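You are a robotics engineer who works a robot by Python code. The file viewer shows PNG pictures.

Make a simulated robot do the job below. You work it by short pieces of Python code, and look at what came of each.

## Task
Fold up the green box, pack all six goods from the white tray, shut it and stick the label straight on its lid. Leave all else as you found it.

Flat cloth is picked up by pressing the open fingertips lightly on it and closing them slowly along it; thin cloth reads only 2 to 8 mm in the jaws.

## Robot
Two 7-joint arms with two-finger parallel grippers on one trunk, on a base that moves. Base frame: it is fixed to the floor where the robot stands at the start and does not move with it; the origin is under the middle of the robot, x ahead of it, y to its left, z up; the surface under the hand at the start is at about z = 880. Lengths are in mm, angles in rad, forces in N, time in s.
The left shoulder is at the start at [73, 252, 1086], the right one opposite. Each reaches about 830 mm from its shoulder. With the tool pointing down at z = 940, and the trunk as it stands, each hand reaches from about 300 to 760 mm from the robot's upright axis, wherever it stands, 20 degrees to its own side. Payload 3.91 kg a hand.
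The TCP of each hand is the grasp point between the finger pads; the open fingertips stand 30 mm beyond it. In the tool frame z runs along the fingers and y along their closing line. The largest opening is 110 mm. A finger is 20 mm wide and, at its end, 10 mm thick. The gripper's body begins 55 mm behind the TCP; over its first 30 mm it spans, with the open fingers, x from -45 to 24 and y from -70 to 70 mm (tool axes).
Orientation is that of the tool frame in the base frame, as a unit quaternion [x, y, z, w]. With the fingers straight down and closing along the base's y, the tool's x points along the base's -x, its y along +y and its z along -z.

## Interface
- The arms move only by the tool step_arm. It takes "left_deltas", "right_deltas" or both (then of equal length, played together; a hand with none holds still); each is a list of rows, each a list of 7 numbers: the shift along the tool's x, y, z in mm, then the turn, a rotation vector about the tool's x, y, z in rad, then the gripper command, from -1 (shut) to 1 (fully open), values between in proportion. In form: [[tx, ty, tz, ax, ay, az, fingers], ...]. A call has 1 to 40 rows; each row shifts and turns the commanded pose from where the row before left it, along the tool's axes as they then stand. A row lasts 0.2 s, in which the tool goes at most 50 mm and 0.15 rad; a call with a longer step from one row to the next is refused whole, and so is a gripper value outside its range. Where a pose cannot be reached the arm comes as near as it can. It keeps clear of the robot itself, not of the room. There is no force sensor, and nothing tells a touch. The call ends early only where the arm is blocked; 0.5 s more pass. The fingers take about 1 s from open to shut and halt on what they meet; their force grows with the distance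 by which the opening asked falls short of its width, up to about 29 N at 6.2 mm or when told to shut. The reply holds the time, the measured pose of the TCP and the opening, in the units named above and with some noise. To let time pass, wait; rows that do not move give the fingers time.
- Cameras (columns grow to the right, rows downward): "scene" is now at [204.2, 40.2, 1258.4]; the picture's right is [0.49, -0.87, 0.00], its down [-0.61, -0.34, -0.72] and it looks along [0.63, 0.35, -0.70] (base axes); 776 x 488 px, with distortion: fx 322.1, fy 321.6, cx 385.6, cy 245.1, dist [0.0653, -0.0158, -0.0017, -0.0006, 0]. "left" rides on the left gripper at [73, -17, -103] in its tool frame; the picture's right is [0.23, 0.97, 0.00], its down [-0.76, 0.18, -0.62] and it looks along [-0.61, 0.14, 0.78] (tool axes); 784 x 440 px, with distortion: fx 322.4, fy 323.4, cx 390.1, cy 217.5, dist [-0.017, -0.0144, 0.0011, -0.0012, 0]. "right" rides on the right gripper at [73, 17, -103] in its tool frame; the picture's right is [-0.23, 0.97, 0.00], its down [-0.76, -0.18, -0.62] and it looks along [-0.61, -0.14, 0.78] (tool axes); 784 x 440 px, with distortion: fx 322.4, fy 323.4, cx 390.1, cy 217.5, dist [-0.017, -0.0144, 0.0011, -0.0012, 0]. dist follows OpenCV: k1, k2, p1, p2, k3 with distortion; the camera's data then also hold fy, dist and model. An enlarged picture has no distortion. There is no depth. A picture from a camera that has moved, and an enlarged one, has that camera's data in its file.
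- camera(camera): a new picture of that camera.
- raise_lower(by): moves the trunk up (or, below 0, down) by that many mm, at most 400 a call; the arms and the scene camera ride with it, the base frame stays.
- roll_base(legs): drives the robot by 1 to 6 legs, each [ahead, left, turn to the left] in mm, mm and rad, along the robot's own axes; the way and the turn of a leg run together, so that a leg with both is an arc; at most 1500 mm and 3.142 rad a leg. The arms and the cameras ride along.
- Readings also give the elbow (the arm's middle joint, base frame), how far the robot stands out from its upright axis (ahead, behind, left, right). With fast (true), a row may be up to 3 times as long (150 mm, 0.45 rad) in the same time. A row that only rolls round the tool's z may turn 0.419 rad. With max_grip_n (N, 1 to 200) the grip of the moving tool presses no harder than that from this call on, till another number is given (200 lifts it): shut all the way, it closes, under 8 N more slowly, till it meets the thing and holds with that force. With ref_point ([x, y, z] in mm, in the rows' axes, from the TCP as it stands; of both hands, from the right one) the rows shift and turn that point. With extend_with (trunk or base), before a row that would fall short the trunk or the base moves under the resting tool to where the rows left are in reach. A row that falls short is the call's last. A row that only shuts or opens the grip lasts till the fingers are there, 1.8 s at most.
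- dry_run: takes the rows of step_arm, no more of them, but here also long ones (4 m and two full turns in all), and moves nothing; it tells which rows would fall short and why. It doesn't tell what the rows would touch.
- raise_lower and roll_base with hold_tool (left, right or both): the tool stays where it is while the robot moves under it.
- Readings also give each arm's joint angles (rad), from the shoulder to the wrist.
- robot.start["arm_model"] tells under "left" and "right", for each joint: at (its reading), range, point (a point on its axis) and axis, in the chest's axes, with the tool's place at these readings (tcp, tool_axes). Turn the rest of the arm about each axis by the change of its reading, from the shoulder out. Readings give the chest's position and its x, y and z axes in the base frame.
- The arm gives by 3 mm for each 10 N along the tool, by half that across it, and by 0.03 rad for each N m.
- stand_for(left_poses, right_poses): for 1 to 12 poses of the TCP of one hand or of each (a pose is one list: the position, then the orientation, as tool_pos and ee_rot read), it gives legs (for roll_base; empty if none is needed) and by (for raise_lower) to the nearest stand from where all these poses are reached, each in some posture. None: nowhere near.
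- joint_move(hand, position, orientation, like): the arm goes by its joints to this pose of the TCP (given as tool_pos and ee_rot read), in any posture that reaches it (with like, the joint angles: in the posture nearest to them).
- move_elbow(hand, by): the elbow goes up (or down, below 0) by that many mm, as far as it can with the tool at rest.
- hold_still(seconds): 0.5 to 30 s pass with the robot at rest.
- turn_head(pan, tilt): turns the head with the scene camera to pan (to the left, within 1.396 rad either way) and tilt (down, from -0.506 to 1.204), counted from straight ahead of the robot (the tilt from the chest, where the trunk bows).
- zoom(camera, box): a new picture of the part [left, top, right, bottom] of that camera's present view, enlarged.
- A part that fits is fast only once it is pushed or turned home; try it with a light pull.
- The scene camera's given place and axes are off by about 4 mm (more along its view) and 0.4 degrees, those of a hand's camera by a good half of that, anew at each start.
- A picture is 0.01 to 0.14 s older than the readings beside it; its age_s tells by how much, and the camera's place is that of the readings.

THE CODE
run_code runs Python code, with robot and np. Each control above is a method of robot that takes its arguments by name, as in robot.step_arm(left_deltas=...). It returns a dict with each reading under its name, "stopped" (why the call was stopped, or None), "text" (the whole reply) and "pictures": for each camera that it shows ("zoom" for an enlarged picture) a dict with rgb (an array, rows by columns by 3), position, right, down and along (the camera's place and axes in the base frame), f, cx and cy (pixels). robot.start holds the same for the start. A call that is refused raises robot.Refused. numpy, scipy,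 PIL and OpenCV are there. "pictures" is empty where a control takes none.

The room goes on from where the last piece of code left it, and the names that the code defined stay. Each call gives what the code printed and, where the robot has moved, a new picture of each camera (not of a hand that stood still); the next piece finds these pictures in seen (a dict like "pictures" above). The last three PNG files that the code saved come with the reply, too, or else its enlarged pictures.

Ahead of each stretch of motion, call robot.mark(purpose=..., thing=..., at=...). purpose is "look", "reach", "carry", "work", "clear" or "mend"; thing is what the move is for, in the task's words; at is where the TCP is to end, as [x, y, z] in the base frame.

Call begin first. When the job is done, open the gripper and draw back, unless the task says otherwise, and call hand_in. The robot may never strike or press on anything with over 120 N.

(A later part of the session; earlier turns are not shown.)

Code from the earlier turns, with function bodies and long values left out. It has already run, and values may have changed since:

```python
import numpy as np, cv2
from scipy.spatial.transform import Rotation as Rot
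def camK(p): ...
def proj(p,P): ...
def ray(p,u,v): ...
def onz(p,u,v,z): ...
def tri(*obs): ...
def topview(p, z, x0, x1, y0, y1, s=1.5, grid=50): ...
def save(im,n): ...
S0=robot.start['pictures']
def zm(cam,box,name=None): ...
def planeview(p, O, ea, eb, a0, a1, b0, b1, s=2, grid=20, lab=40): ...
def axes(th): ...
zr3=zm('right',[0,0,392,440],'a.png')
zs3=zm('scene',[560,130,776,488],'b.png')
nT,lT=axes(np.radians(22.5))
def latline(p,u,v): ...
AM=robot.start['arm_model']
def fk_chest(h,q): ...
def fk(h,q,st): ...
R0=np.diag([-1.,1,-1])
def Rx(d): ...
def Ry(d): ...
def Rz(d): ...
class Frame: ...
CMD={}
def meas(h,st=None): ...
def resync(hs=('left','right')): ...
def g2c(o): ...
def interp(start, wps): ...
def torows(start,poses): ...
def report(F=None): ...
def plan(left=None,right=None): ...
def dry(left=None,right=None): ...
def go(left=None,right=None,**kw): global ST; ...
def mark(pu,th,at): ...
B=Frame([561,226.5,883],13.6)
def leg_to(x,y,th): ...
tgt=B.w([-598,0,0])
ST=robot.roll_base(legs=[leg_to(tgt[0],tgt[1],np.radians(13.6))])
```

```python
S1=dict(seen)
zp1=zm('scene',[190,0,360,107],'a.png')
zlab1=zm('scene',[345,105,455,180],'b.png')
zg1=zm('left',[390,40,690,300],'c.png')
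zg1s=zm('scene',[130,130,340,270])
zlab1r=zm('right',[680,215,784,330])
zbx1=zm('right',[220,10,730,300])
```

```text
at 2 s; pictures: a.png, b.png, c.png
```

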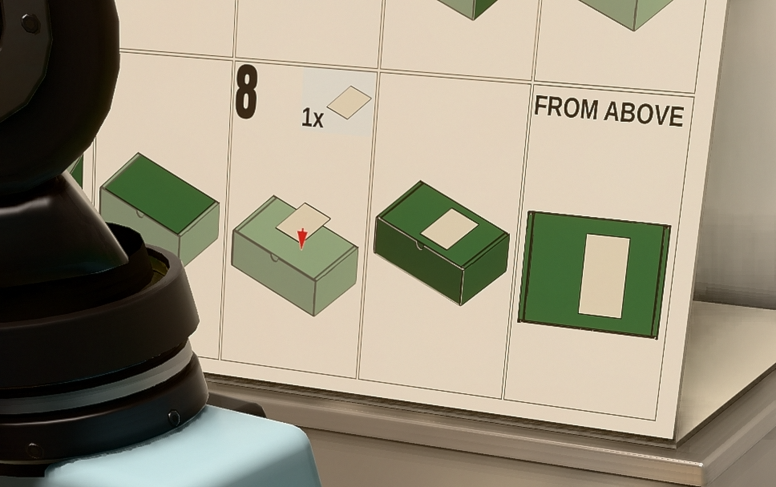

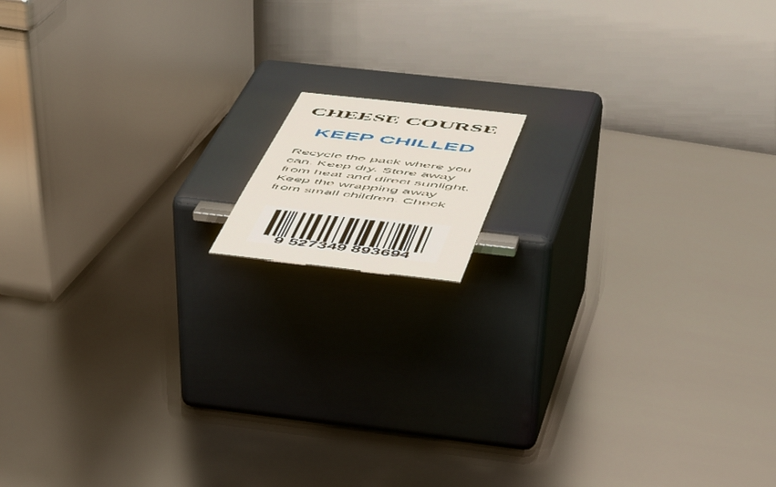

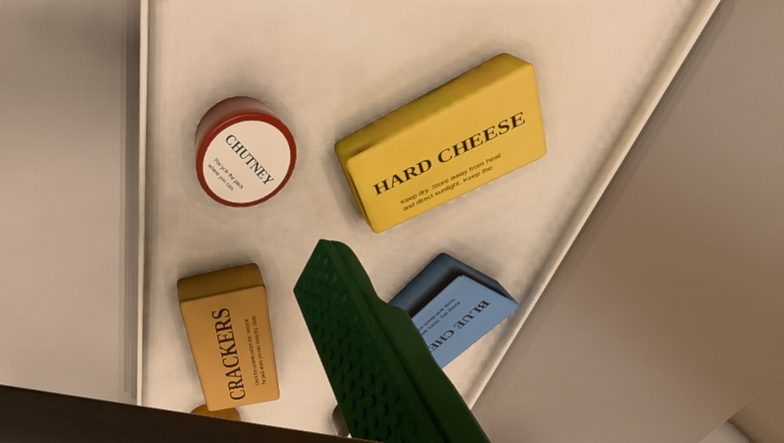

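```python
def RT(F,yaw=0,tu=0,tv=0):
    # tool down, yawed; tu: fingers' tip leans to +u (deg); tv: tip leans to +v
    return F.R@Ry(-tu)@Rx(tv)@Rz(yaw)@R0
print(RT(Frame([0,0,0],0),0,20,0)[:,2],RT(Frame([0,0,0],0),0,0,20)[:,2])
save(planeview(zbx1,B.O,B.U,B.V,-180,120,-300,300,2),'a.png')
save(planeview(S1['scene'],B.O,B.U,B.V,-260,400,-300,300,1.5),'b.png')
Rw=[(B.w([10,-55,90]),RT(B),60,6),(B.w([30,-55,45]),RT(B),60,2),(B.w([30,-55,27]),RT(B),60,3)]
Lw=[(B.w([-235,85,100]),RT(B,-90),60,11)]
dry(Lw,Rw)
dry(Lw+[(B.w([-235,85,25]),RT(B,-90),60,3)],Rw+[(B.w([-78,-55,27]),RT(B),60,3)])
```

```text
[ 0.34202014  0.         -0.93969262] [ 0.          0.34202014 -0.93969262]
rows 11 | left hand would fall short: row 11 (row 11: joint 2 at its end (1 is at the shoulder); short by 15.0 mm and 0.07 rad; another posture of the arm reaches the last pose; with extend_with the robot looks for a place from which the rows are in reach)
rows 14 | left hand would fall short: row 11 (row 11: joint 2 at its end (1 is at the shoulder); short by 15.0 mm and 0.07 rad; another posture of the arm reaches the last pose; with extend_with the robot looks for a place from which the rows are in reach)
at 2 s; pictures: scene, a.png, b.png
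```

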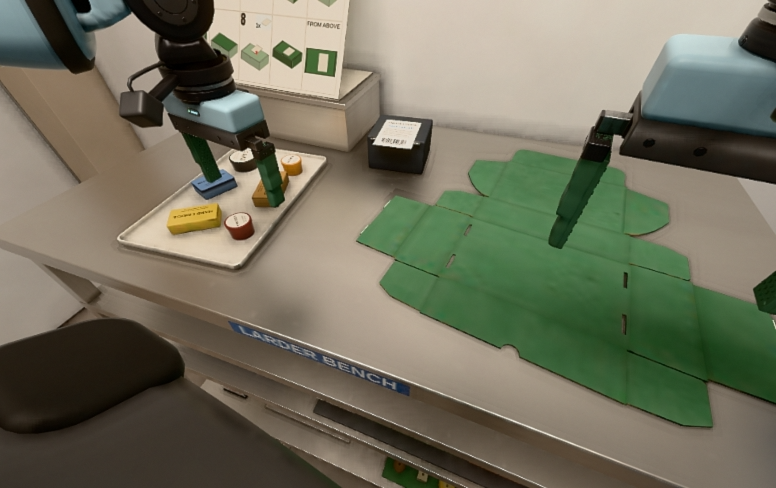

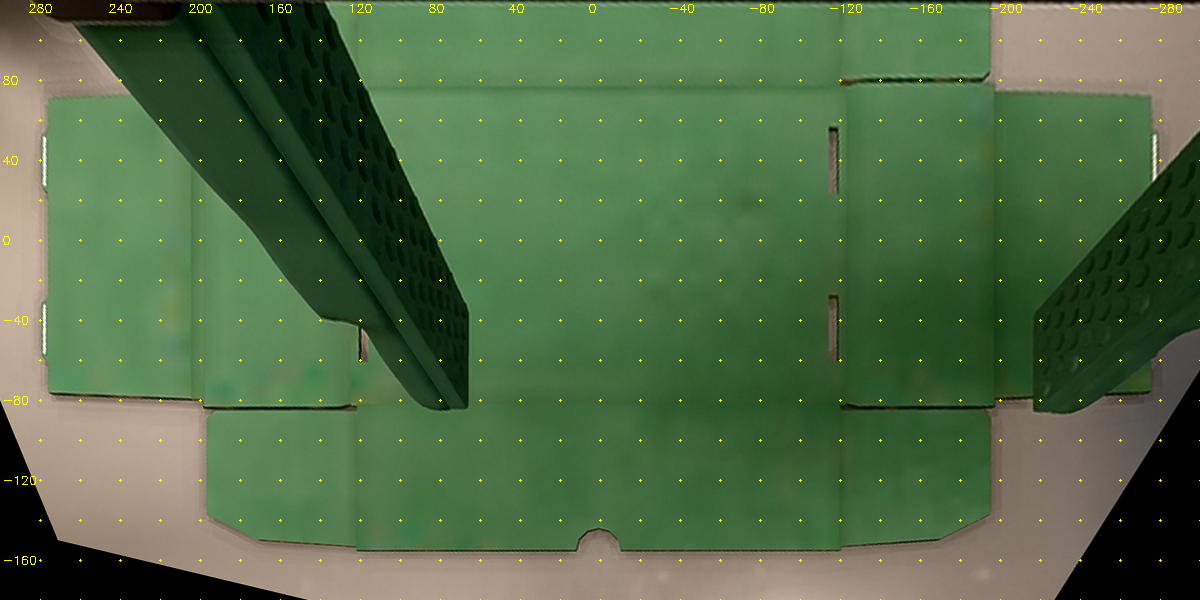

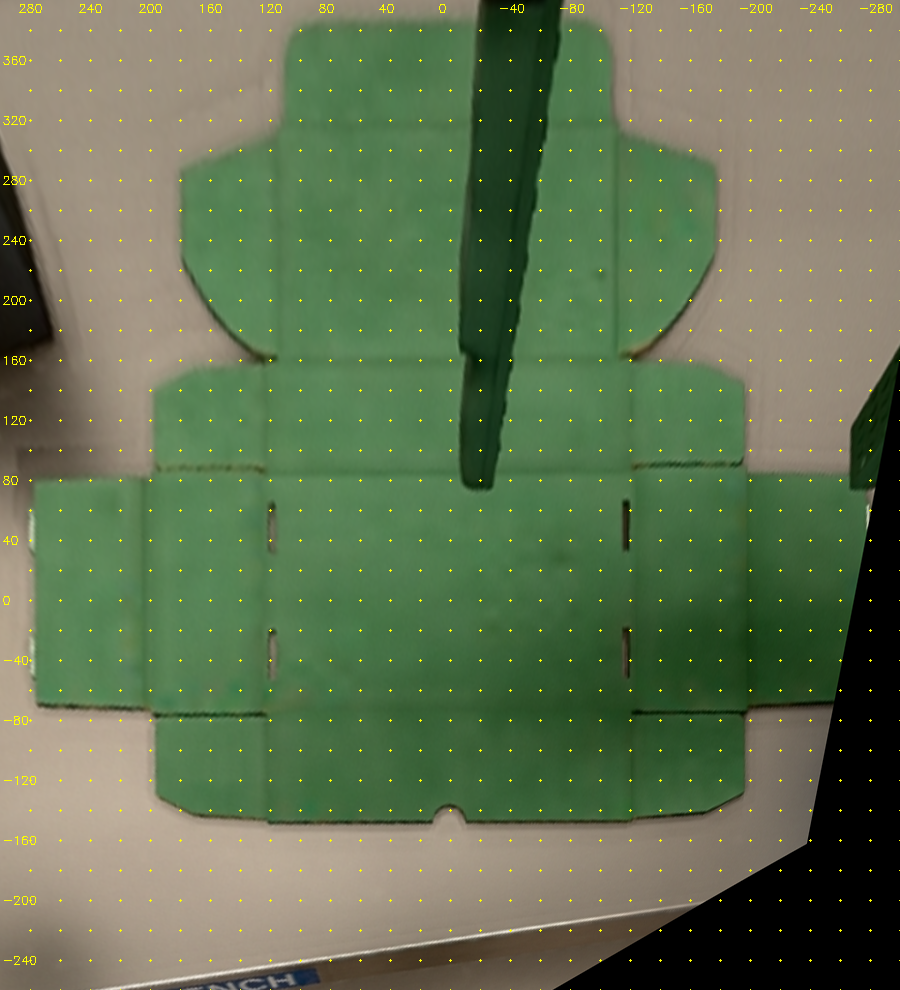

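```python
from scipy.optimize import least_squares
def ik(h,p,R,q0,st=None,w=0.02,elz=None):
    st=st or ST; rg=np.array(AM[h]['range'])
    q0=np.clip(q0,rg[:,0]+1e-3,rg[:,1]-1e-3)
    def f(q):
        P,Q,pts=fk(h,q,st)
        r=[(P-p)/10,Rot.from_matrix(Q@R.T).as_rotvec()*20,w*(q-q0)]
        if elz is not None: r.append([(pts[3,2]-elz)/100])
        return np.concatenate(r)
    s=least_squares(f,q0,bounds=(rg[:,0],rg[:,1]),max_nfev=60)
    P,Q,pts=fk(h,s.x,st)
    return s.x,np.linalg.norm(P-p),np.linalg.norm(Rot.from_matrix(Q@R.T).as_rotvec()),pts
rng=np.random.default_rng(0)
def allik(h,p,R,n=25,elz=None):
    rg=np.array(AM[h]['range']);out=[]
    for i in range(n):
        q,e,er,pts=ik(h,p,R,rng.uniform(rg[:,0],rg[:,1]),elz=elz,w=0.002)
        if e<1 and er<0.01 and not any(np.abs(q-o[0]).max()<0.3 for o in out): out.append((q,pts[3]))
    for q,el in out: print(h,q.round(2),'elbow',B.l(el).round(0),round(el[2]))
    return out
for ez in (1080,1180):
    allik('left',B.w([-235,85,60]),RT(B,-90),elz=ez)
print()
allik('right',B.w([30,-55,30]),RT(B,0),elz=1120);
```

```text
left [ 2.07  0.51 -1.37  2.23 -1.49  1.74 -2.98] elbow [-217.  389.  197.] 1080
left [ 2.07  0.51 -1.37  2.23  1.66 -1.74  0.16] elbow [-217.  389.  197.] 1080
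left [ 2.44  0.51 -1.74  2.23  1.8  -1.4   0.11] elbow [-232.  390.  297.] 1180

right [ 2.22  0.14 -1.74  1.02 -1.39  1.5  -2.28] elbow [-193. -268.  237.] 1120
right [ 2.22  0.14 -1.74  1.02  1.75 -1.5   0.86] elbow [-193. -268.  237.] 1120
at 2 s; pictures: none, as the robot has not moved
```

```python
qL=np.array([2.07,0.51,-1.37,2.23,1.66,-1.74,0.16]); qRa=np.array([2.22,0.14,-1.74,1.02,-1.39,1.5,-2.28]); qRb=np.array([2.22,0.14,-1.74,1.02,1.75,-1.5,0.86])
for h,q0,sg in(('left',qL,1),('right',qRa,-1),('right',qRb,-1)):
    print(h)
    for pos in([-108,60*sg,30],[-108,250*sg,30],[-235,85*sg,60],[40,150*sg,60]):
        for yaw in(-90,0,90):
            q,e,er,pts=ik(h,B.w(pos),RT(B,yaw),q0,w=0.005,elz=1130)
            print('  ',pos,yaw,q.round(2),round(e,1),round(er,2),B.l(pts[3]).round(0))
```

```text
left
   [-108, 60, 30] -90 [ 2.26  0.39 -1.71  1.75  1.69 -1.47 -0.23] 0.0 0.0 [-206.  352.  247.]
   [-108, 60, 30] 0 [ 2.26  0.39 -1.71  1.75  1.69 -1.47  1.34] 0.0 0.0 [-206.  352.  247.]
   [-108, 60, 30] 90 [ 2.26  0.39 -1.71  1.75  1.69 -1.47  2.92] 0.0 0.0 [-206.  352.  247.]
   [-108, 250, 30] -90 [ 2.33  0.9  -1.8   1.93  1.68 -1.47 -0.56] 0.0 0.0 [-295.  494.  247.]
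   [-108, 250, 30] 0 [ 2.33  0.9  -1.8   1.93  1.68 -1.47  1.02] 0.0 0.0 [-295.  494.  247.]
   [-108, 250, 30] 90 [ 2.33  0.9  -1.8   1.93  1.68 -1.47  2.59] 0.0 0.0 [-295.  494.  247.]
   [-235, 85, 60] -90 [ 2.25  0.53 -1.55  2.23  1.72 -1.57  0.14] 0.0 0.0 [-222.  393.  247.]
   [-235, 85, 60] 0 [ 2.25  0.53 -1.55  2.23  1.72 -1.57  1.71] 0.0 0.0 [-222.  393.  247.]
   [-235, 85, 60] 90 [ 2.9   0.33 -2.22  2.21  2.12 -0.93  3.  ] 2.2 0.02 [-283.  338.  421.]
   [40, 150, 60] -90 [ 2.26  0.36 -1.7   1.12  1.73 -1.57 -0.81] 0.0 0.0 [-203.  341.  247.]
   [40, 150, 60] 0 [ 2.26  0.36 -1.7   1.13  1.73 -1.57  0.76] 0.0 0.0 [-203.  341.  247.]
   [40, 150, 60] 90 [ 2.26  0.36 -1.7   1.13  1.73 -1.57  2.33] 0.0 0.0 [-203.  341.  247.]
right
   [-108, -60, 30] -90 [ 2.26  0.39 -1.71  1.74 -1.45  1.47 -0.24] 0.0 0.0 [-209. -350.  247.]
   [-108, -60, 30] 0 [ 2.26  0.39 -1.71  1.74 -1.45  1.47 -1.81] 0.0 0.0 [-209. -351.  247.]
   [-108, -60, 30] 90 [ 2.32  0.38 -1.77  1.92 -1.58  1.4  -3.  ] 24.9 0.24 [-211. -348.  264.]
   [-108, -250, 30] -90 [ 2.32  0.89 -1.8   1.92 -1.46  1.47 -0.57] 0.0 0.0 [-298. -492.  247.]
   [-108, -250, 30] 0 [ 2.32  0.89 -1.8   1.92 -1.46  1.47 -2.14] 0.0 0.0 [-298. -492.  247.]
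   [-108, -250, 30] 90 [ 2.88  0.58 -2.57  2.24 -1.72  0.86 -3.  ] 39.7 0.39 [-302. -420.  386.]
   [-235, -85, 60] -90 [ 2.25  0.53 -1.55  2.23 -1.42  1.57  0.13] 0.0 0.0 [-226. -393.  247.]
   [-235, -85, 60] 0 [ 2.25  0.53 -1.55  2.23 -1.42  1.57 -1.44] 0.0 0.0 [-226. -394.  247.]
   [-235, -85, 60] 90 [ 2.22  0.52 -1.52  2.23 -1.43  1.6  -3.  ] 0.7 0.01 [-224. -393.  238.]
   [40, -150, 60] -90 [ 2.25  0.35 -1.7   1.11 -1.41  1.57 -0.82] 0.0 0.0 [-205. -338.  247.]
   [40, -150, 60] 0 [ 2.25  0.35 -1.7   1.11 -1.41  1.57 -2.39] 0.0 0.0 [-205. -338.  247.]
   [40, -150, 60] 90 [ 2.8   0.23 -2.57  1.8  -1.61  0.61 -3.  ] 47.7 0.57 [-257. -310.  394.]
right
   [-108, -60, 30] -90 [ 2.26  0.39 -1.71  1.74  1.69 -1.47  2.9 ] 0.0 0.0 [-209. -350.  247.]
   [-108, -60, 30] 0 [ 2.26  0.39 -1.71  1.74  1.69 -1.47  1.33] 0.0 0.0 [-209. -350.  247.]
   [-108, -60, 30] 90 [ 2.26  0.39 -1.71  1.74  1.69 -1.47 -0.24] 0.0 0.0 [-209. -351.  247.]
   [-108, -250, 30] -90 [ 2.32  0.89 -1.8   1.92  1.68 -1.47  2.57] 0.0 0.0 [-298. -492.  247.]
   [-108, -250, 30] 0 [ 2.32  0.89 -1.8   1.92  1.68 -1.47  1.  ] 0.0 0.0 [-298. -492.  247.]
   [-108, -250, 30] 90 [ 2.32  0.89 -1.8   1.92  1.68 -1.47 -0.57] 0.0 0.0 [-298. -492.  247.]
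   [-235, -85, 60] -90 [ 2.89  0.34 -2.2   2.21  2.1  -0.95  3.  ] 2.3 0.03 [-284. -341.  417.]
   [-235, -85, 60] 0 [ 2.25  0.53 -1.55  2.23  1.72 -1.57  1.7 ] 0.0 0.0 [-226. -393.  247.]
   [-235, -85, 60] 90 [ 2.25  0.53 -1.55  2.23  1.72 -1.57  0.13] 0.0 0.0 [-226. -394.  247.]
   [40, -150, 60] -90 [ 2.25  0.35 -1.7   1.11  1.73 -1.57  2.32] 0.0 0.0 [-205. -338.  247.]
   [40, -150, 60] 0 [ 2.25  0.35 -1.7   1.11  1.73 -1.57  0.75] 0.0 0.0 [-205. -338.  247.]
   [40, -150, 60] 90 [ 2.25  0.35 -1.7   1.11  1.73 -1.57 -0.82] 0.0 0.0 [-205. -338.  247.]
at 2 s; pictures: none, as the robot has not moved
```

```python
pL=B.w([-232,85,115]); RL=RT(B,-90)
q1,e,er,pts=ik('left',pL,RL,qL,w=0.005,elz=1120); print(q1.round(2),e,er)
q0=np.array(ST['left_joint angles'])
for f in np.linspace(0,1,11):
    P,Q,pts=fk('left',q0+(q1-q0)*f,ST); print(round(f,1),B.l(P).round(0),'dir',(Q[:,2]@B.R).round(2),'elbow',B.l(pts[3]).round(0))
print(B.l(meas('right')[0]))
```

```text
[ 2.19  0.5  -1.31  2.18  1.81 -1.77  0.15] 1.4160923363137006e-06 9.76906040593642e-09
0.0 [-153.  404.  136.] dir [-0. -0. -1.] elbow [-428.  545.  337.]
0.1 [-178.  436.  125.] dir [ 0.02 -0.09 -1.  ] elbow [-467.  568.  303.]
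0.2 [-195.  443.  104.] dir [ 0.02 -0.2  -0.98] elbow [-489.  582.  257.]
0.3 [-200.  425.   81.] dir [ 0.02 -0.32 -0.95] elbow [-491.  586.  208.]
0.4 [-196.  386.   64.] dir [-0.   -0.42 -0.91] elbow [-472.  581.  162.]
0.5 [-188.  333.   59.] dir [-0.05 -0.48 -0.87] elbow [-435.  567.  127.]
0.6 [-182.  272.   65.] dir [-0.1  -0.5  -0.86] elbow [-385.  544.  110.]
0.7 [-185.  210.   80.] dir [-0.15 -0.46 -0.88] elbow [-332.  513.  113.]
0.8 [-197.  155.   96.] dir [-0.16 -0.35 -0.92] elbow [-281.  475.  138.]
0.9 [-214.  112.  108.] dir [-0.12 -0.19 -0.97] elbow [-241.  432.  181.]
1.0 [-232.   85.  115.] dir [ 0.  0. -1.] elbow [-217.  386.  237.]
[-167.85527978  -45.71186991  224.8       ]
at 2 s; pictures: none, as the robot has not moved
```

```python
mark('reach','green box',B.w([30,-55,27.5]))
go(right=[(B.w([5,-55,85]),RT(B),60,6),(B.w([30,-55,42]),RT(B),60,2),(B.w([30,-55,33]),RT(B),60,1),(B.w([30,-55,27.5]),RT(B),60,2)])
report(B)
```

```text
left box [-154.4  402.   135.9] err [-0.  -0.2  0.3] rot [0. 0. 0.] open 110.0 q [0.077, 2.026, 0.567, 1.922, 1.974, -1.492, 0.562] elb [17.1, 651.4, 1221.3]
right box [ 29.5 -56.6  29.3] err [-0.5 -1.6  1.8] rot [ 0.1 -0.1  0.2] open 60.0 q [2.142, 0.143, -1.59, 1.012, -1.532, 1.576, -2.281] elb [441.0, -83.0, 1098.5]
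at 4 s; pictures: scene, right
```

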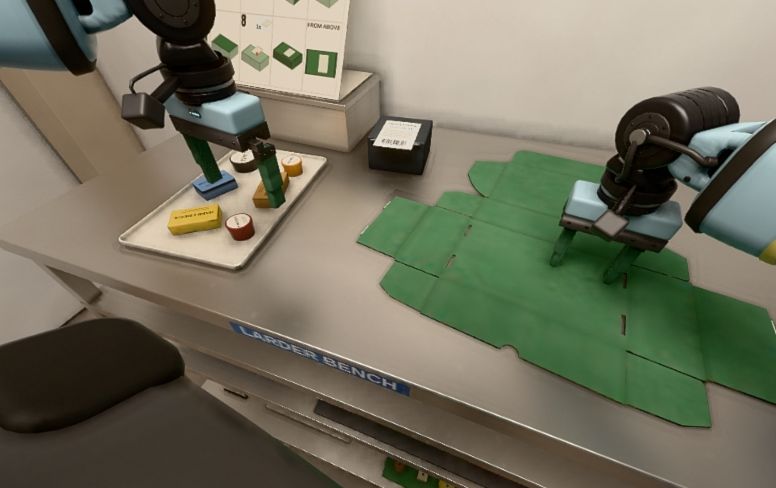

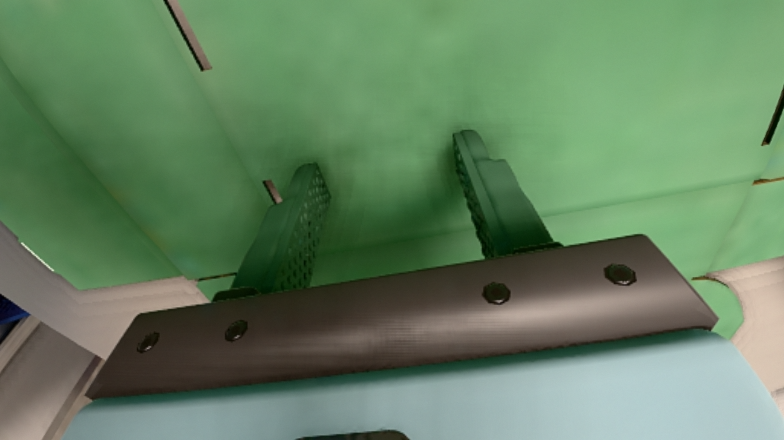

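```python
S2=dict(seen)
mark('carry','green box',B.w([-70,-55,27.5]))
go(right=[(B.w([22,-55,27.3]),RT(B),60,1),(B.w([-62,-55,27.3]),RT(B),60,5),(B.w([-70,-55,27.3]),RT(B),60,1)])
report(B)
pL=B.w([-228,85,135]); q1,e,er,pts=ik('left',pL,RL,qL,w=0.005,elz=1130); print(q1.round(2))
mark('reach','green box front wall',pL)
ST=robot.joint_move(hand='left',position=[float(x) for x in pL],orientation=[float(x) for x in Rot.from_matrix(RL).as_quat()],like=[float(x) for x in q1])
print(ST['stopped']); CMD['left']=[pL,RL,110.]; report(B)
```

```text
left box [-154.5  402.1  135.8] err [-0.1 -0.1  0.2] rot [0. 0. 0.] open 110.0 q [0.08, 2.025, 0.569, 1.92, 1.976, -1.496, 0.56] elb [16.5, 654.2, 1218.5]
right box [-69.  -56.4  31.3] err [ 1.  -1.4  4. ] rot [-0.  -0.2  0.2] open 60.0 q [2.169, 0.339, -1.604, 1.571, -1.515, 1.555, -1.92] elb [443.5, -147.0, 1105.2]
[ 2.22  0.5  -1.28  2.14  1.85 -1.8   0.13]
None
left box [-229.3   84.4  135.5] err [-1.3 -0.6  0.5] rot [-0.1 -0.1  0. ] open 110.0 q [2.231, 0.497, -1.288, 2.142, 1.852, -1.792, 0.127] elb [260.3, 549.5, 1134.5]
right box [-69.5 -56.5  31.3] err [ 0.5 -1.5  4. ] rot [ 0.1 -0.1  0.2] open 60.0 q [2.168, 0.339, -1.604, 1.571, -1.513, 1.557, -1.92] elb [443.5, -147.0, 1105.2]
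at 11 s; pictures: scene, right, left
```

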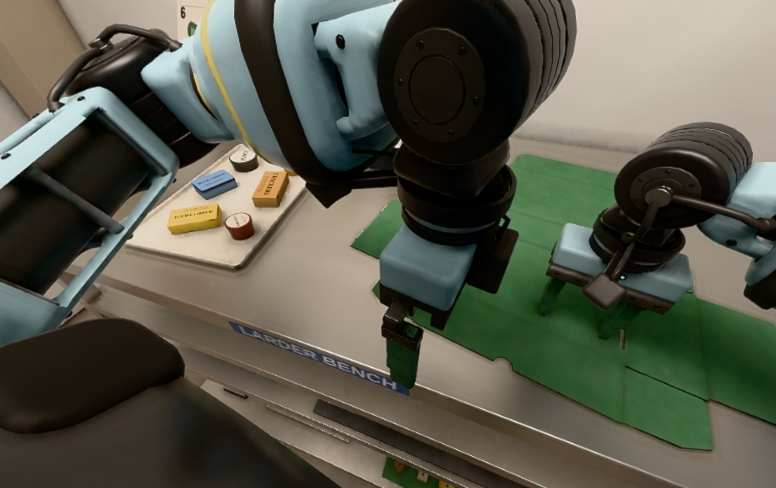

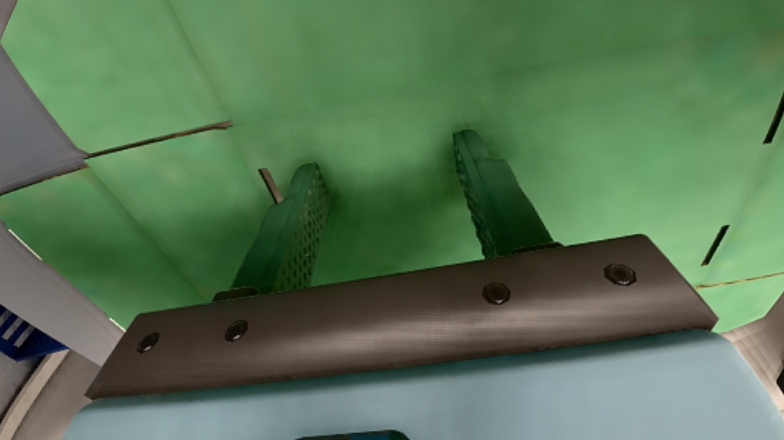

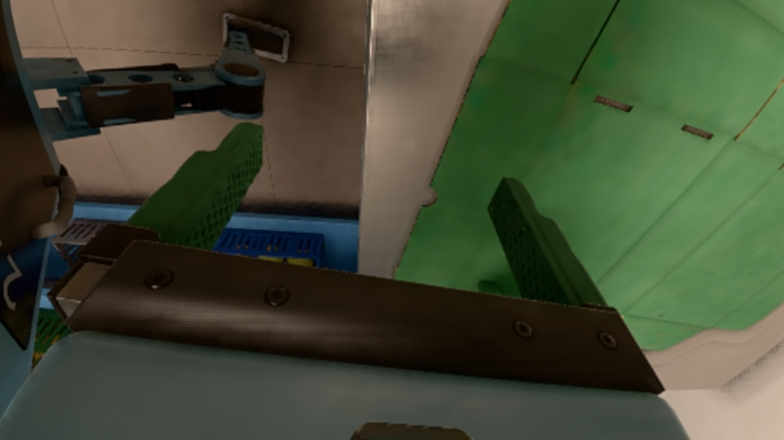

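```python
S3=dict(seen)
print(ST['text'])
zt1=zm('scene',[520,270,660,360],'a.png')
zt2=zm('right',[240,100,540,270],'b.png')
save(planeview(S3['right'],B.O,B.U,B.V,-180,120,-300,300,2),'c.png')
```

```text
clock: 11.0
left_tool_pos: [318.3, 254.6, 1018.5]
left_ee_rot: [0.618, 0.786, 0.0, 0.001]
left_opening: 110.0
left_joint angles: [2.231, 0.497, -1.288, 2.142, 1.852, -1.792, 0.127]
left_elbow: [260.3, 549.5, 1134.5]
right_tool_pos: [506.7, 155.2, 914.3]
right_ee_rot: [-0.12, 0.993, 0.001, 0.001]
right_opening: 60.0
right_joint angles: [2.168, 0.339, -1.604, 1.571, -1.513, 1.557, -1.92]
right_elbow: [443.5, -147.0, 1105.2]
trunk travel left (down, up): [-350.0, 164.0]
robot x, y, heading: [-18.5, 86.6, 0.233]
stands out: [574.0, 306.0, 453.0, 397.0]
chest position: [34.4, 98.8, 1096.9]
chest axes: [[0.8366, 0.1984, -0.5107], [-0.2307, 0.973, 0.0001], [0.4969, 0.1177, 0.8598]]
head pan, tilt: [0.506, 0.773]
at 11 s; pictures: a.png, b.png, c.png
```

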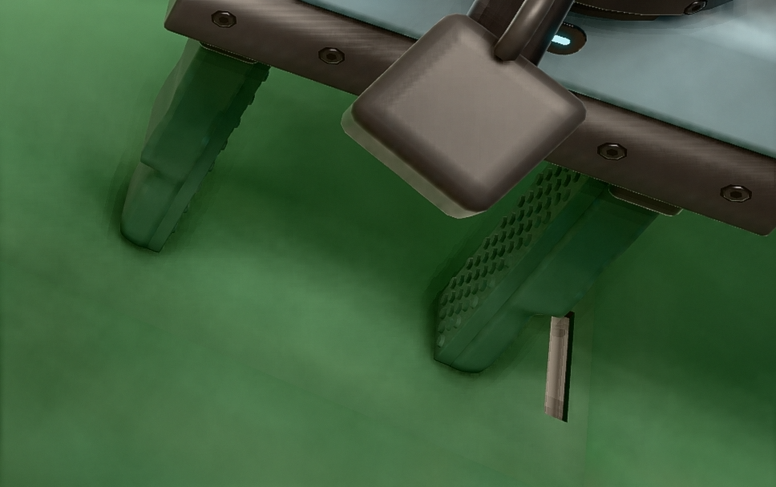

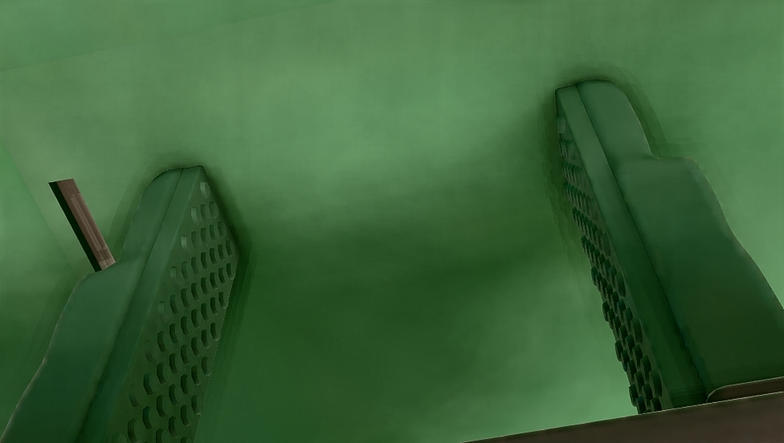

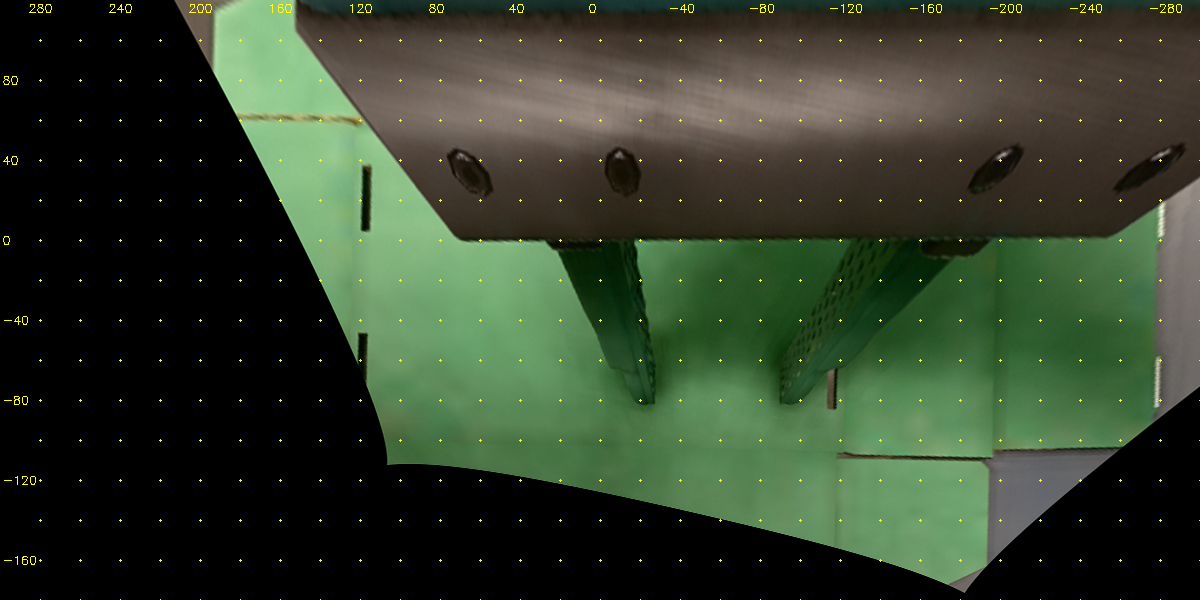

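```python
save(planeview(S2['right'],B.O,B.U,B.V,-100,120,-140,140,4),'a.png')
save(planeview(S3['right'],B.O,B.U,B.V,-120,100,-140,140,4),'b.png')
for S in(S2,S3): print(B.l(S['right']['position']),S['right']['right']@B.R,S['right']['along']@B.R)
```

```text
[-43.52613393 -39.574811   133.2       ] [0.22374666 0.97461497 0.002     ] [ 0.60871714 -0.13800454 -0.7813    ]
[-144.99862079  -40.54145988  131.8       ] [2.23941047e-01 9.74567939e-01 4.00000000e-04] [ 0.60826723 -0.13943897 -0.7814    ]
at 11 s; pictures: a.png, b.png
```

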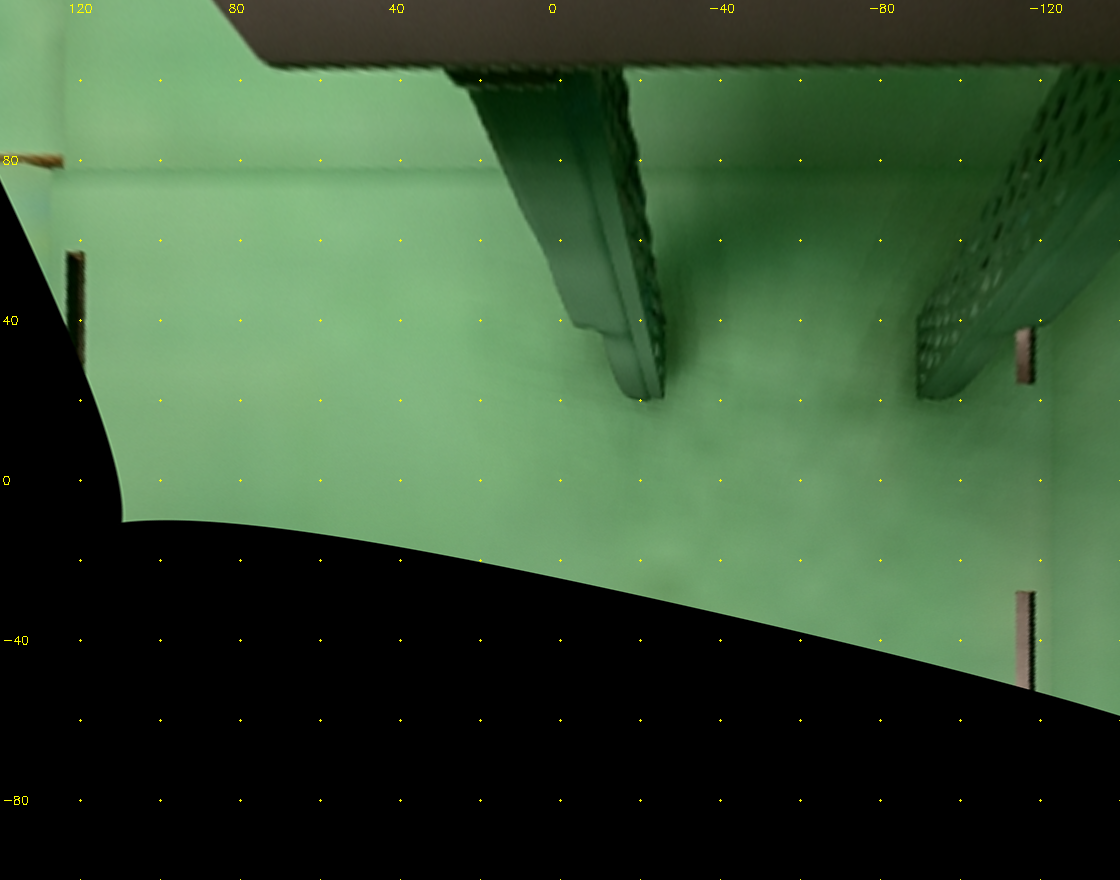

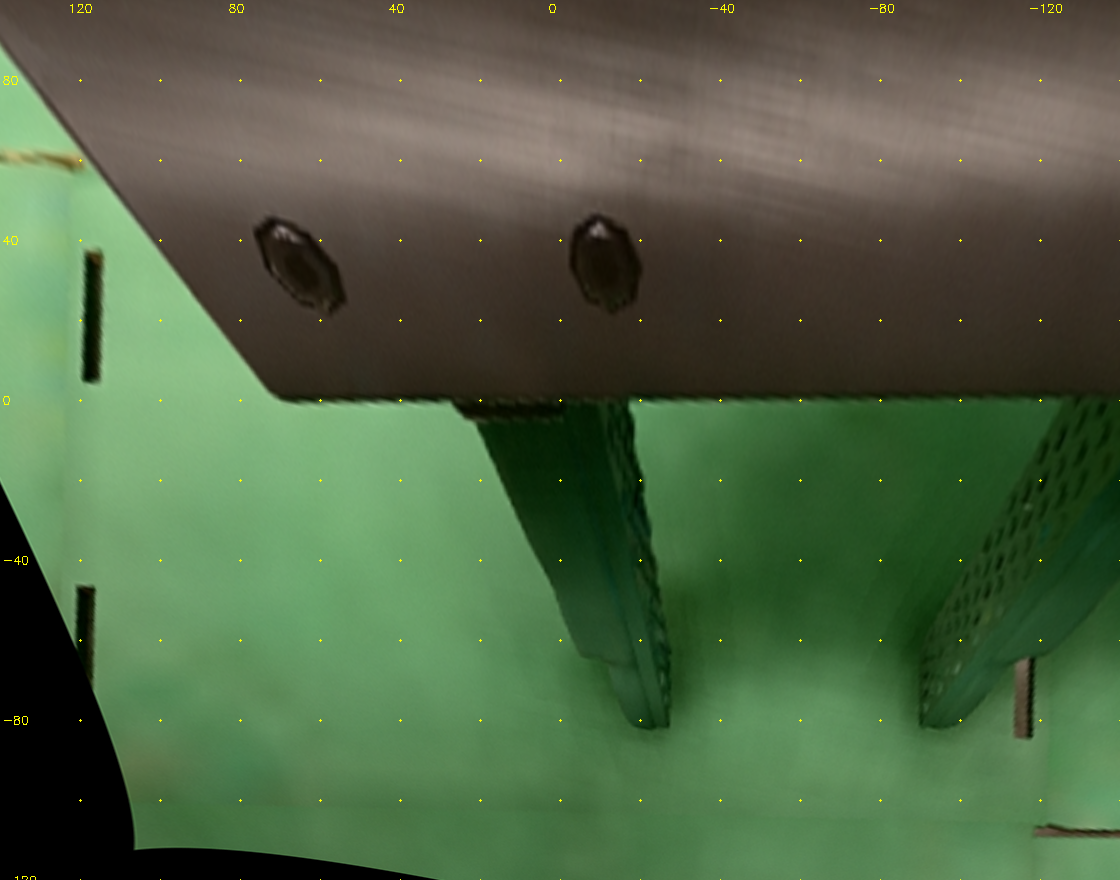

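```python
for i in range(6):
    r=robot.camera(camera='right')
    print([k for k in r.keys()] if i==0 else '', r.get('clock'), B.l(r['right_tool_pos']).round(1) if 'right_tool_pos' in r else None, B.l(r['pictures']['right']['position']).round(1))
print(r['text'])
```

```text
['stopped', 'text', 'taken', 'pictures'] None None [-145.   -40.5  131.8]
 None None [-145.   -40.5  131.8]
 None None [-145.   -40.5  131.8]
 None None [-145.   -40.5  131.8]
 None None [-145.   -40.5  131.8]
 None None [-145.   -40.5  131.8]
taken
at 11 s; pictures: none, as the robot has not moved
```

```python
def cam_in_tool(h,pic,st):
    p,R=meas(h,st); Rc=np.array([pic['right'],pic['down'],pic['along']])
    return (R.T@(pic['position']-p)).round(1),(Rc@R).round(3)
for h in('left','right'):
    print(h,'start',*cam_in_tool(h,S0[h],robot.start))
    print(h,'now',*cam_in_tool(h,S3[h],ST))
    for st in(robot.start,ST):
        P,Q,_=fk(h,st[h+'_joint angles'],st); print('  fk',B.l(P).round(1),'read',B.l(meas(h,st)[0]).round(1))
print(B.l(S1['left']['position']),B.l(S1['right']['position']),B.l(S1['scene']['position']),B.l(S2['scene']['position']),B.l(S3['scene']['position']))
```

```text
left start [  73.5  -17.7 -103.5] [[ 0.228  0.974 -0.001]
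 [-0.762  0.178 -0.623]
 [-0.607  0.143  0.782]]
left now [  73.3  -14.8 -102.9] [[ 0.229  0.973 -0.   ]
 [-0.762  0.179 -0.623]
 [-0.606  0.143  0.782]]
  fk [-73.8 200.2 136.2] read [-74.2 201.1 135.4]
  fk [-228.7   84.1  136.3] read [-229.3   84.4  135.5]
right start [  73.    17.  -102.8] [[-0.23   0.973 -0.001]
 [-0.761 -0.181 -0.624]
 [-0.607 -0.142  0.782]]
right now [  75.2   16.4 -100.6] [[-0.227  0.974  0.002]
 [-0.762 -0.177 -0.623]
 [-0.606 -0.143  0.783]]
  fk [-190.8 -234.   227. ] read [-192.3 -233.4  225.8]
  fk [-70.8 -57.1  30.3] read [-69.5 -56.5  31.3]
[-227.1096767   387.67301266  237.7       ] [-242.27142119  -29.25198239  329.        ] [-392.86141415   40.20558753  375.4       ] [-393.3442554    39.91085997  377.5       ] [-393.17337741   39.76663545  375.7       ]
at 11 s; pictures: none, as the robot has not moved
```

```python
ST=robot.hold_still(seconds=0.5); report(B)
for h in('left','right'):
    pic=robot.camera(camera=h)['pictures'][h]
    print(h,cam_in_tool(h,pic,ST)[0],B.l(pic['position']).round(1))
```

```text
left box [-229.2   84.7  135. ] err [-1.2 -0.3  0. ] rot [-0.2  0.1  0.2] open 110.0 q [2.229, 0.497, -1.288, 2.142, 1.854, -1.792, 0.127] elb [256.9, 550.3, 1133.7]
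right box [-69.5 -56.4  31.2] err [ 0.5 -1.4  3.9] rot [-0.  -0.1  0.2] open 60.0 q [2.169, 0.339, -1.604, 1.571, -1.513, 1.557, -1.92] elb [443.5, -147.0, 1105.2]
left [  73.2  -14.8 -103.1] [-244.1  158.2  237.8]
right [  75.2   16.2 -100.8] [-145.   -40.4  131.8]
at 12 s; pictures: scene
```

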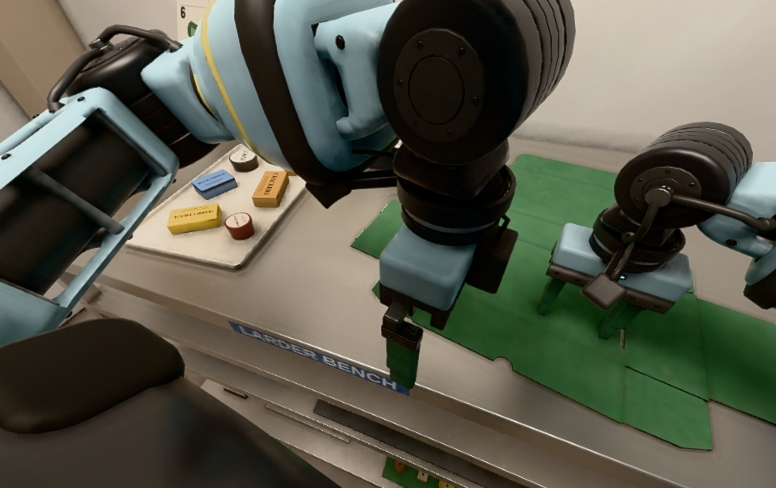

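```python
zfL1=zm('left',[200,105,300,185],'a.png')
zfL2=zm('left',[460,160,560,240],'b.png')
def intool(h,pic,st=None):
    # picture with pose expressed in tool frame (nominal mount)
    q=dict(pic); q['position']=MOUNT[h][0]; q['right'],q['down'],q['along']=MOUNT[h][1]; return q
def mountR(h):
    Rs=[cam_in_tool(h,S0[h],robot.start)[1],cam_in_tool(h,S3[h],ST)[1]]
    u,s,vt=np.linalg.svd(sum(Rs)); return u@vt
MOUNT={'left':[np.array([73.,-17,-103]),mountR('left')],'right':[np.array([73.,17,-103]),mountR('right')]}
for zz in(zfL1,zfL2):
    print(proj(intool('left',zz),[[10,-56,30],[-10,-56,30],[10,56,30],[-10,56,30]]).round(0))
```

```text
[[ 485.   84.]
 [ 486.  309.]
 [1815.  368.]
 [1719.  550.]]
[[-959. -222.]
 [-958.    5.]
 [ 384.   65.]
 [ 286.  248.]]
at 12 s; pictures: a.png, b.png
```

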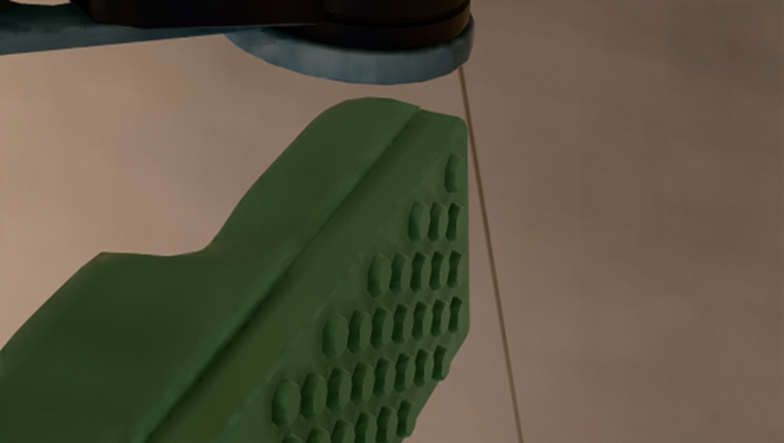

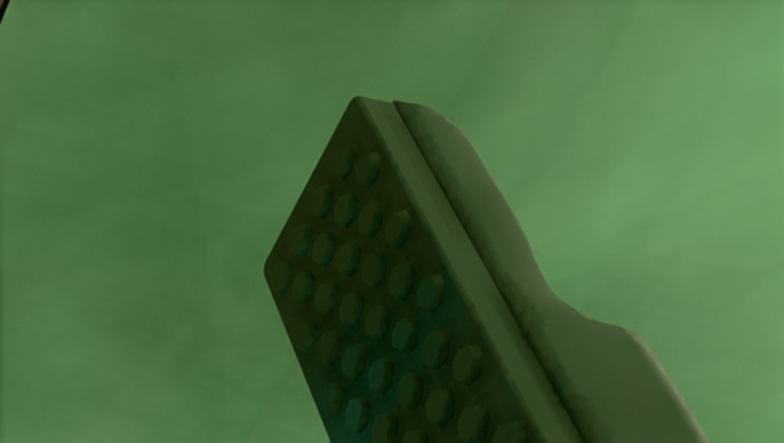

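```python
def fitmount(h,obs):
    def f(x):
        r=[]
        for pic,op,sx,sy,uv in obs:
            q=intool(h,pic); q['position']=x[:3]
            r+=list((proj(q,[[sx*x[4],sy*(op/2+x[3]),30]])[0]-uv)/pic['f']*150)
        r+=[(x[3]-0.6)*0.3,(x[4]-9.8)*0.1]
        return r
    s=least_squares(f,[*MOUNT[h][0],0.6,10]); print(h,s.x.round(2),np.round(s.fun,2)); return s.x
xl=fitmount('left',[(zfL1,110,1,-1,(468,120)),(zfL1,110,-1,-1,(469,335)),(zfL2,110,1,1,(356,94)),(zfL2,110,-1,1,(263,270))])
zfR1=zm('right',[280,150,360,215],'a.png'); zfR2=zm('right',[430,115,510,180],'b.png')
save(cv2.resize(S1['right']['rgb'][100:230,220:560],None,fx=3,fy=3,interpolation=cv2.INTER_CUBIC),'c.png')
```

```text
left [  75.3   -15.63 -101.66    0.6     9.71] [-0.07 -0.04  0.09 -0.03 -0.02  0.03  0.01  0.04  0.   -0.01]
at 12 s; pictures: a.png, b.png, c.png
```

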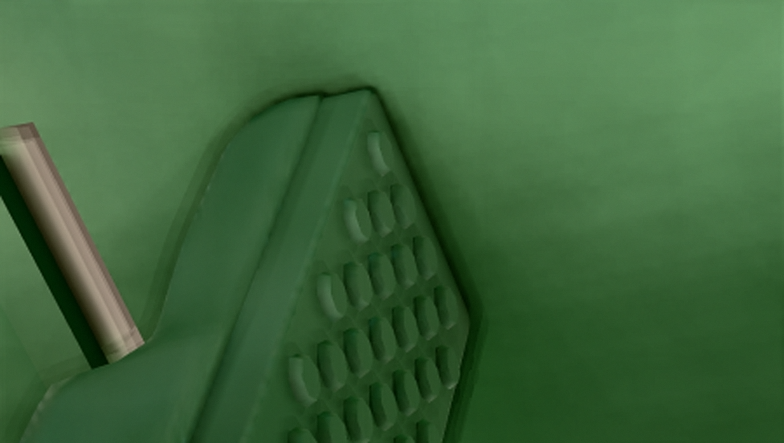

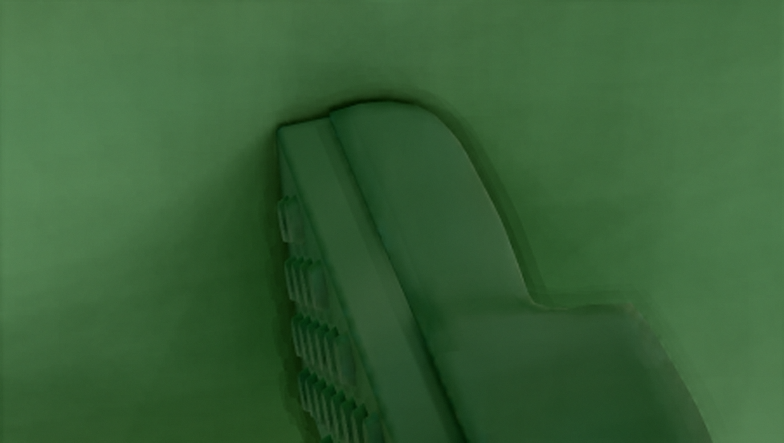

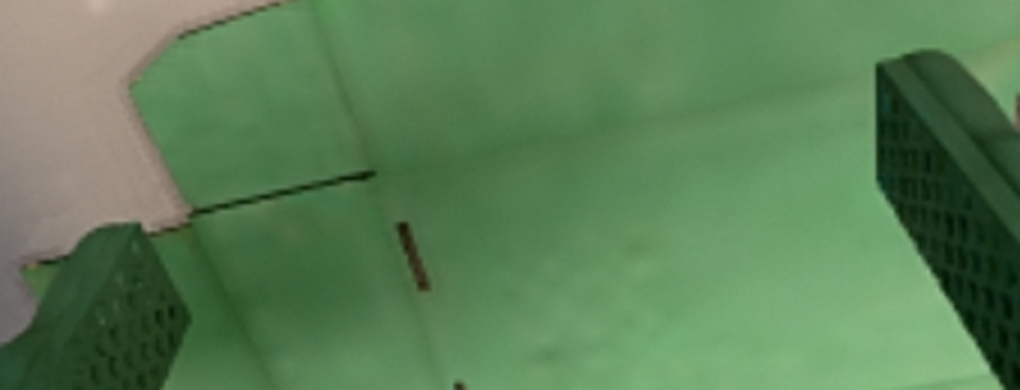

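```python
def c3(x,y): return (220+(x+.5)/3-.5,100+(y+.5)/3-.5)
xr=fitmount('right',[(zfR1,60,1,-1,(375,88)),(zfR1,60,-1,-1,(469,318)),(zfR2,60,1,1,(277,127)),
   (S1['right'],109.8,1,-1,c3(140,224)),(S1['right'],109.8,-1,-1,c3(191,320)),(S1['right'],109.8,1,1,c3(876,65)),(S1['right'],109.8,-1,1,c3(877,181))])
MOUNT['right'][0]=xr[:3]; MOUNT['left'][0]=xl[:3]
def hc(h,pic,st=None):
    p,R=meas(h,st); q=dict(pic); q['position']=p+R@MOUNT[h][0]; q['right'],q['down'],q['along']=MOUNT[h][1]@R.T; return q
def hz(h,box,name=None): return hc(h,zm(h,box,name))
zl=hz('left',[380,0,784,300])
save(planeview(zl,B.O,B.U,B.V,-260,100,-140,200,3),'a.png')
save(planeview(hc('right',S3['right']),B.O,B.U,B.V,-120,100,-140,140,4),'b.png')
```

```text
right [ 71.56  17.78 -99.46   0.72   9.42] [-0.25  0.11 -0.09 -0.09 -0.29  0.18  0.1  -0.13  0.22 -0.21  0.22 -0.08
  0.12  0.19  0.04 -0.04]
at 12 s; pictures: a.png, b.png
```

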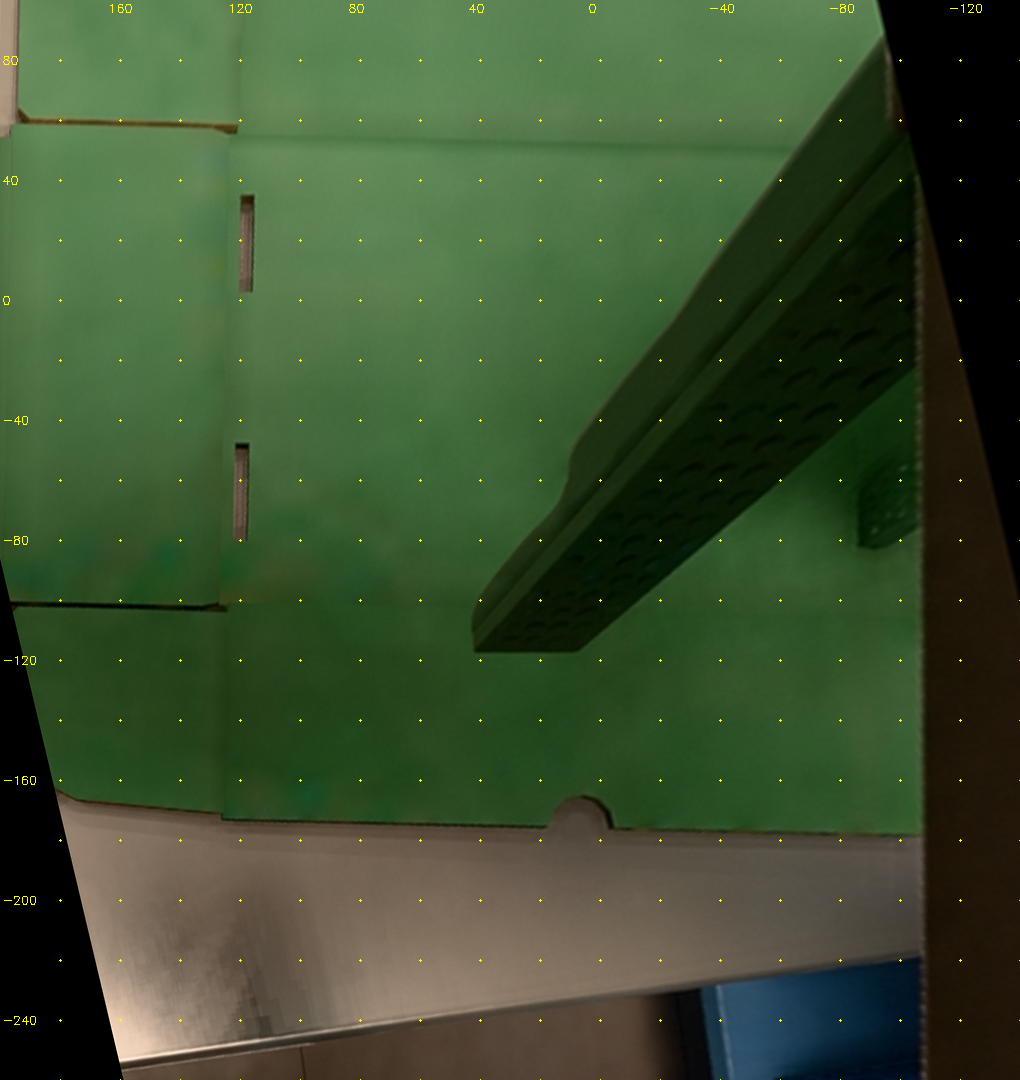

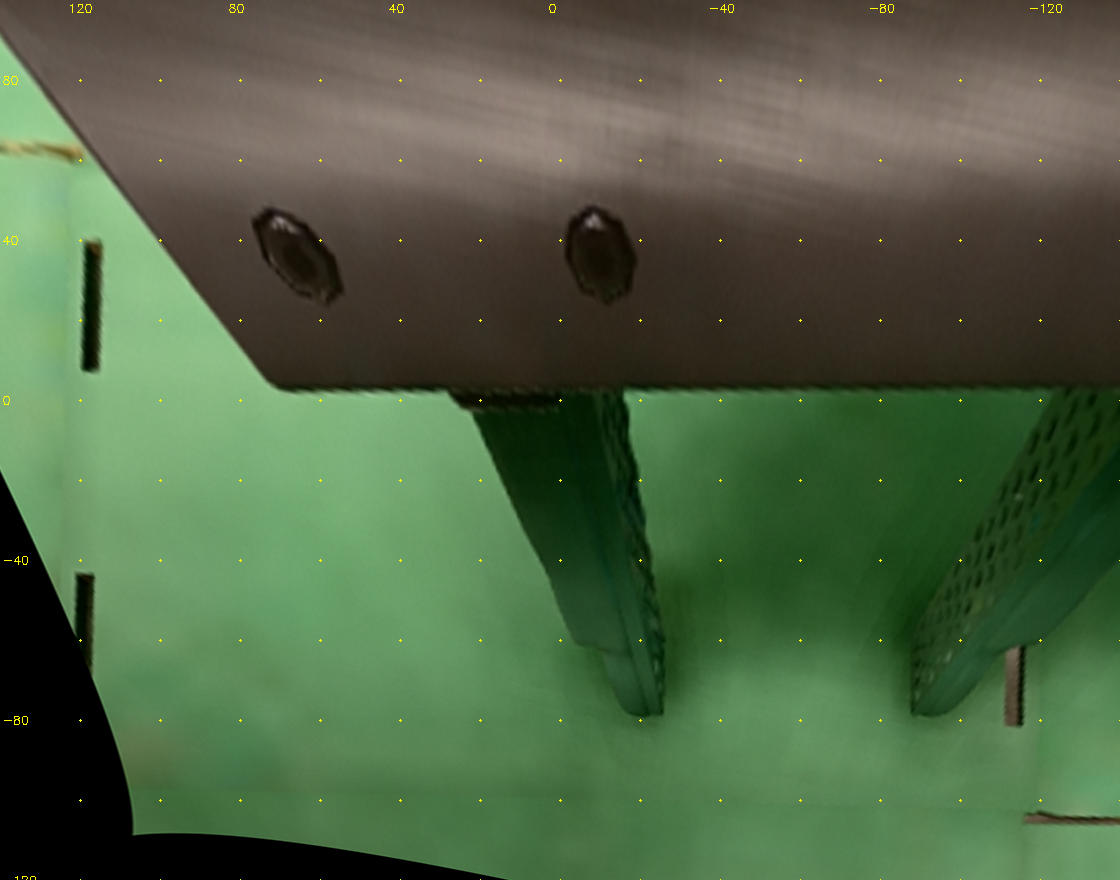

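```python
B1=Frame(B.w([-25,3,1.5]),12.4)
def tcp_for(F,pt,R,off): return F.w(pt)-R@np.array(off,float)
RLf=RT(B1,-90,3,0)
print((RLf[:,1]@B1.R).round(2))
pT=tcp_for(B1,[-155,85,-4.3],RLf,[0,-55,30]); print(B1.l(pT))
mark('reach','green box front wall',pT)
go(left=[(pT+[0,0,25],RLf,110,5),(pT+[0,0,7],RLf,110,2),(pT,RLf,110,3)])
report(B1)
z_=hz('left',[190,60,390,260],'a.png')
zl=hz('left',[100,0,700,340]); save(planeview(zl,B1.O,B1.U,B1.V,-200,0,-20,160,5,10,20),'b.png')
```

```text
[1.   0.   0.05]
[-101.64545428   85.           28.53736364]
left box [-100.8   85.7   29. ] err [0.8 0.7 0.5] rot [ 0.   0.1 -0.2] open 109.6 q [2.091, 0.511, -1.51, 1.899, 1.527, -1.616, -0.204] elb [260.3, 549.2, 1087.6]
right box [-43.3 -60.5  29.7] err [ 0.5 -1.5  3.9] rot [0.  0.  0.2] open 60.0 q [2.162, 0.339, -1.607, 1.569, -1.515, 1.553, -1.922] elb [443.5, -147.5, 1106.9]
at 14 s; pictures: scene, left, a.png, b.png
```

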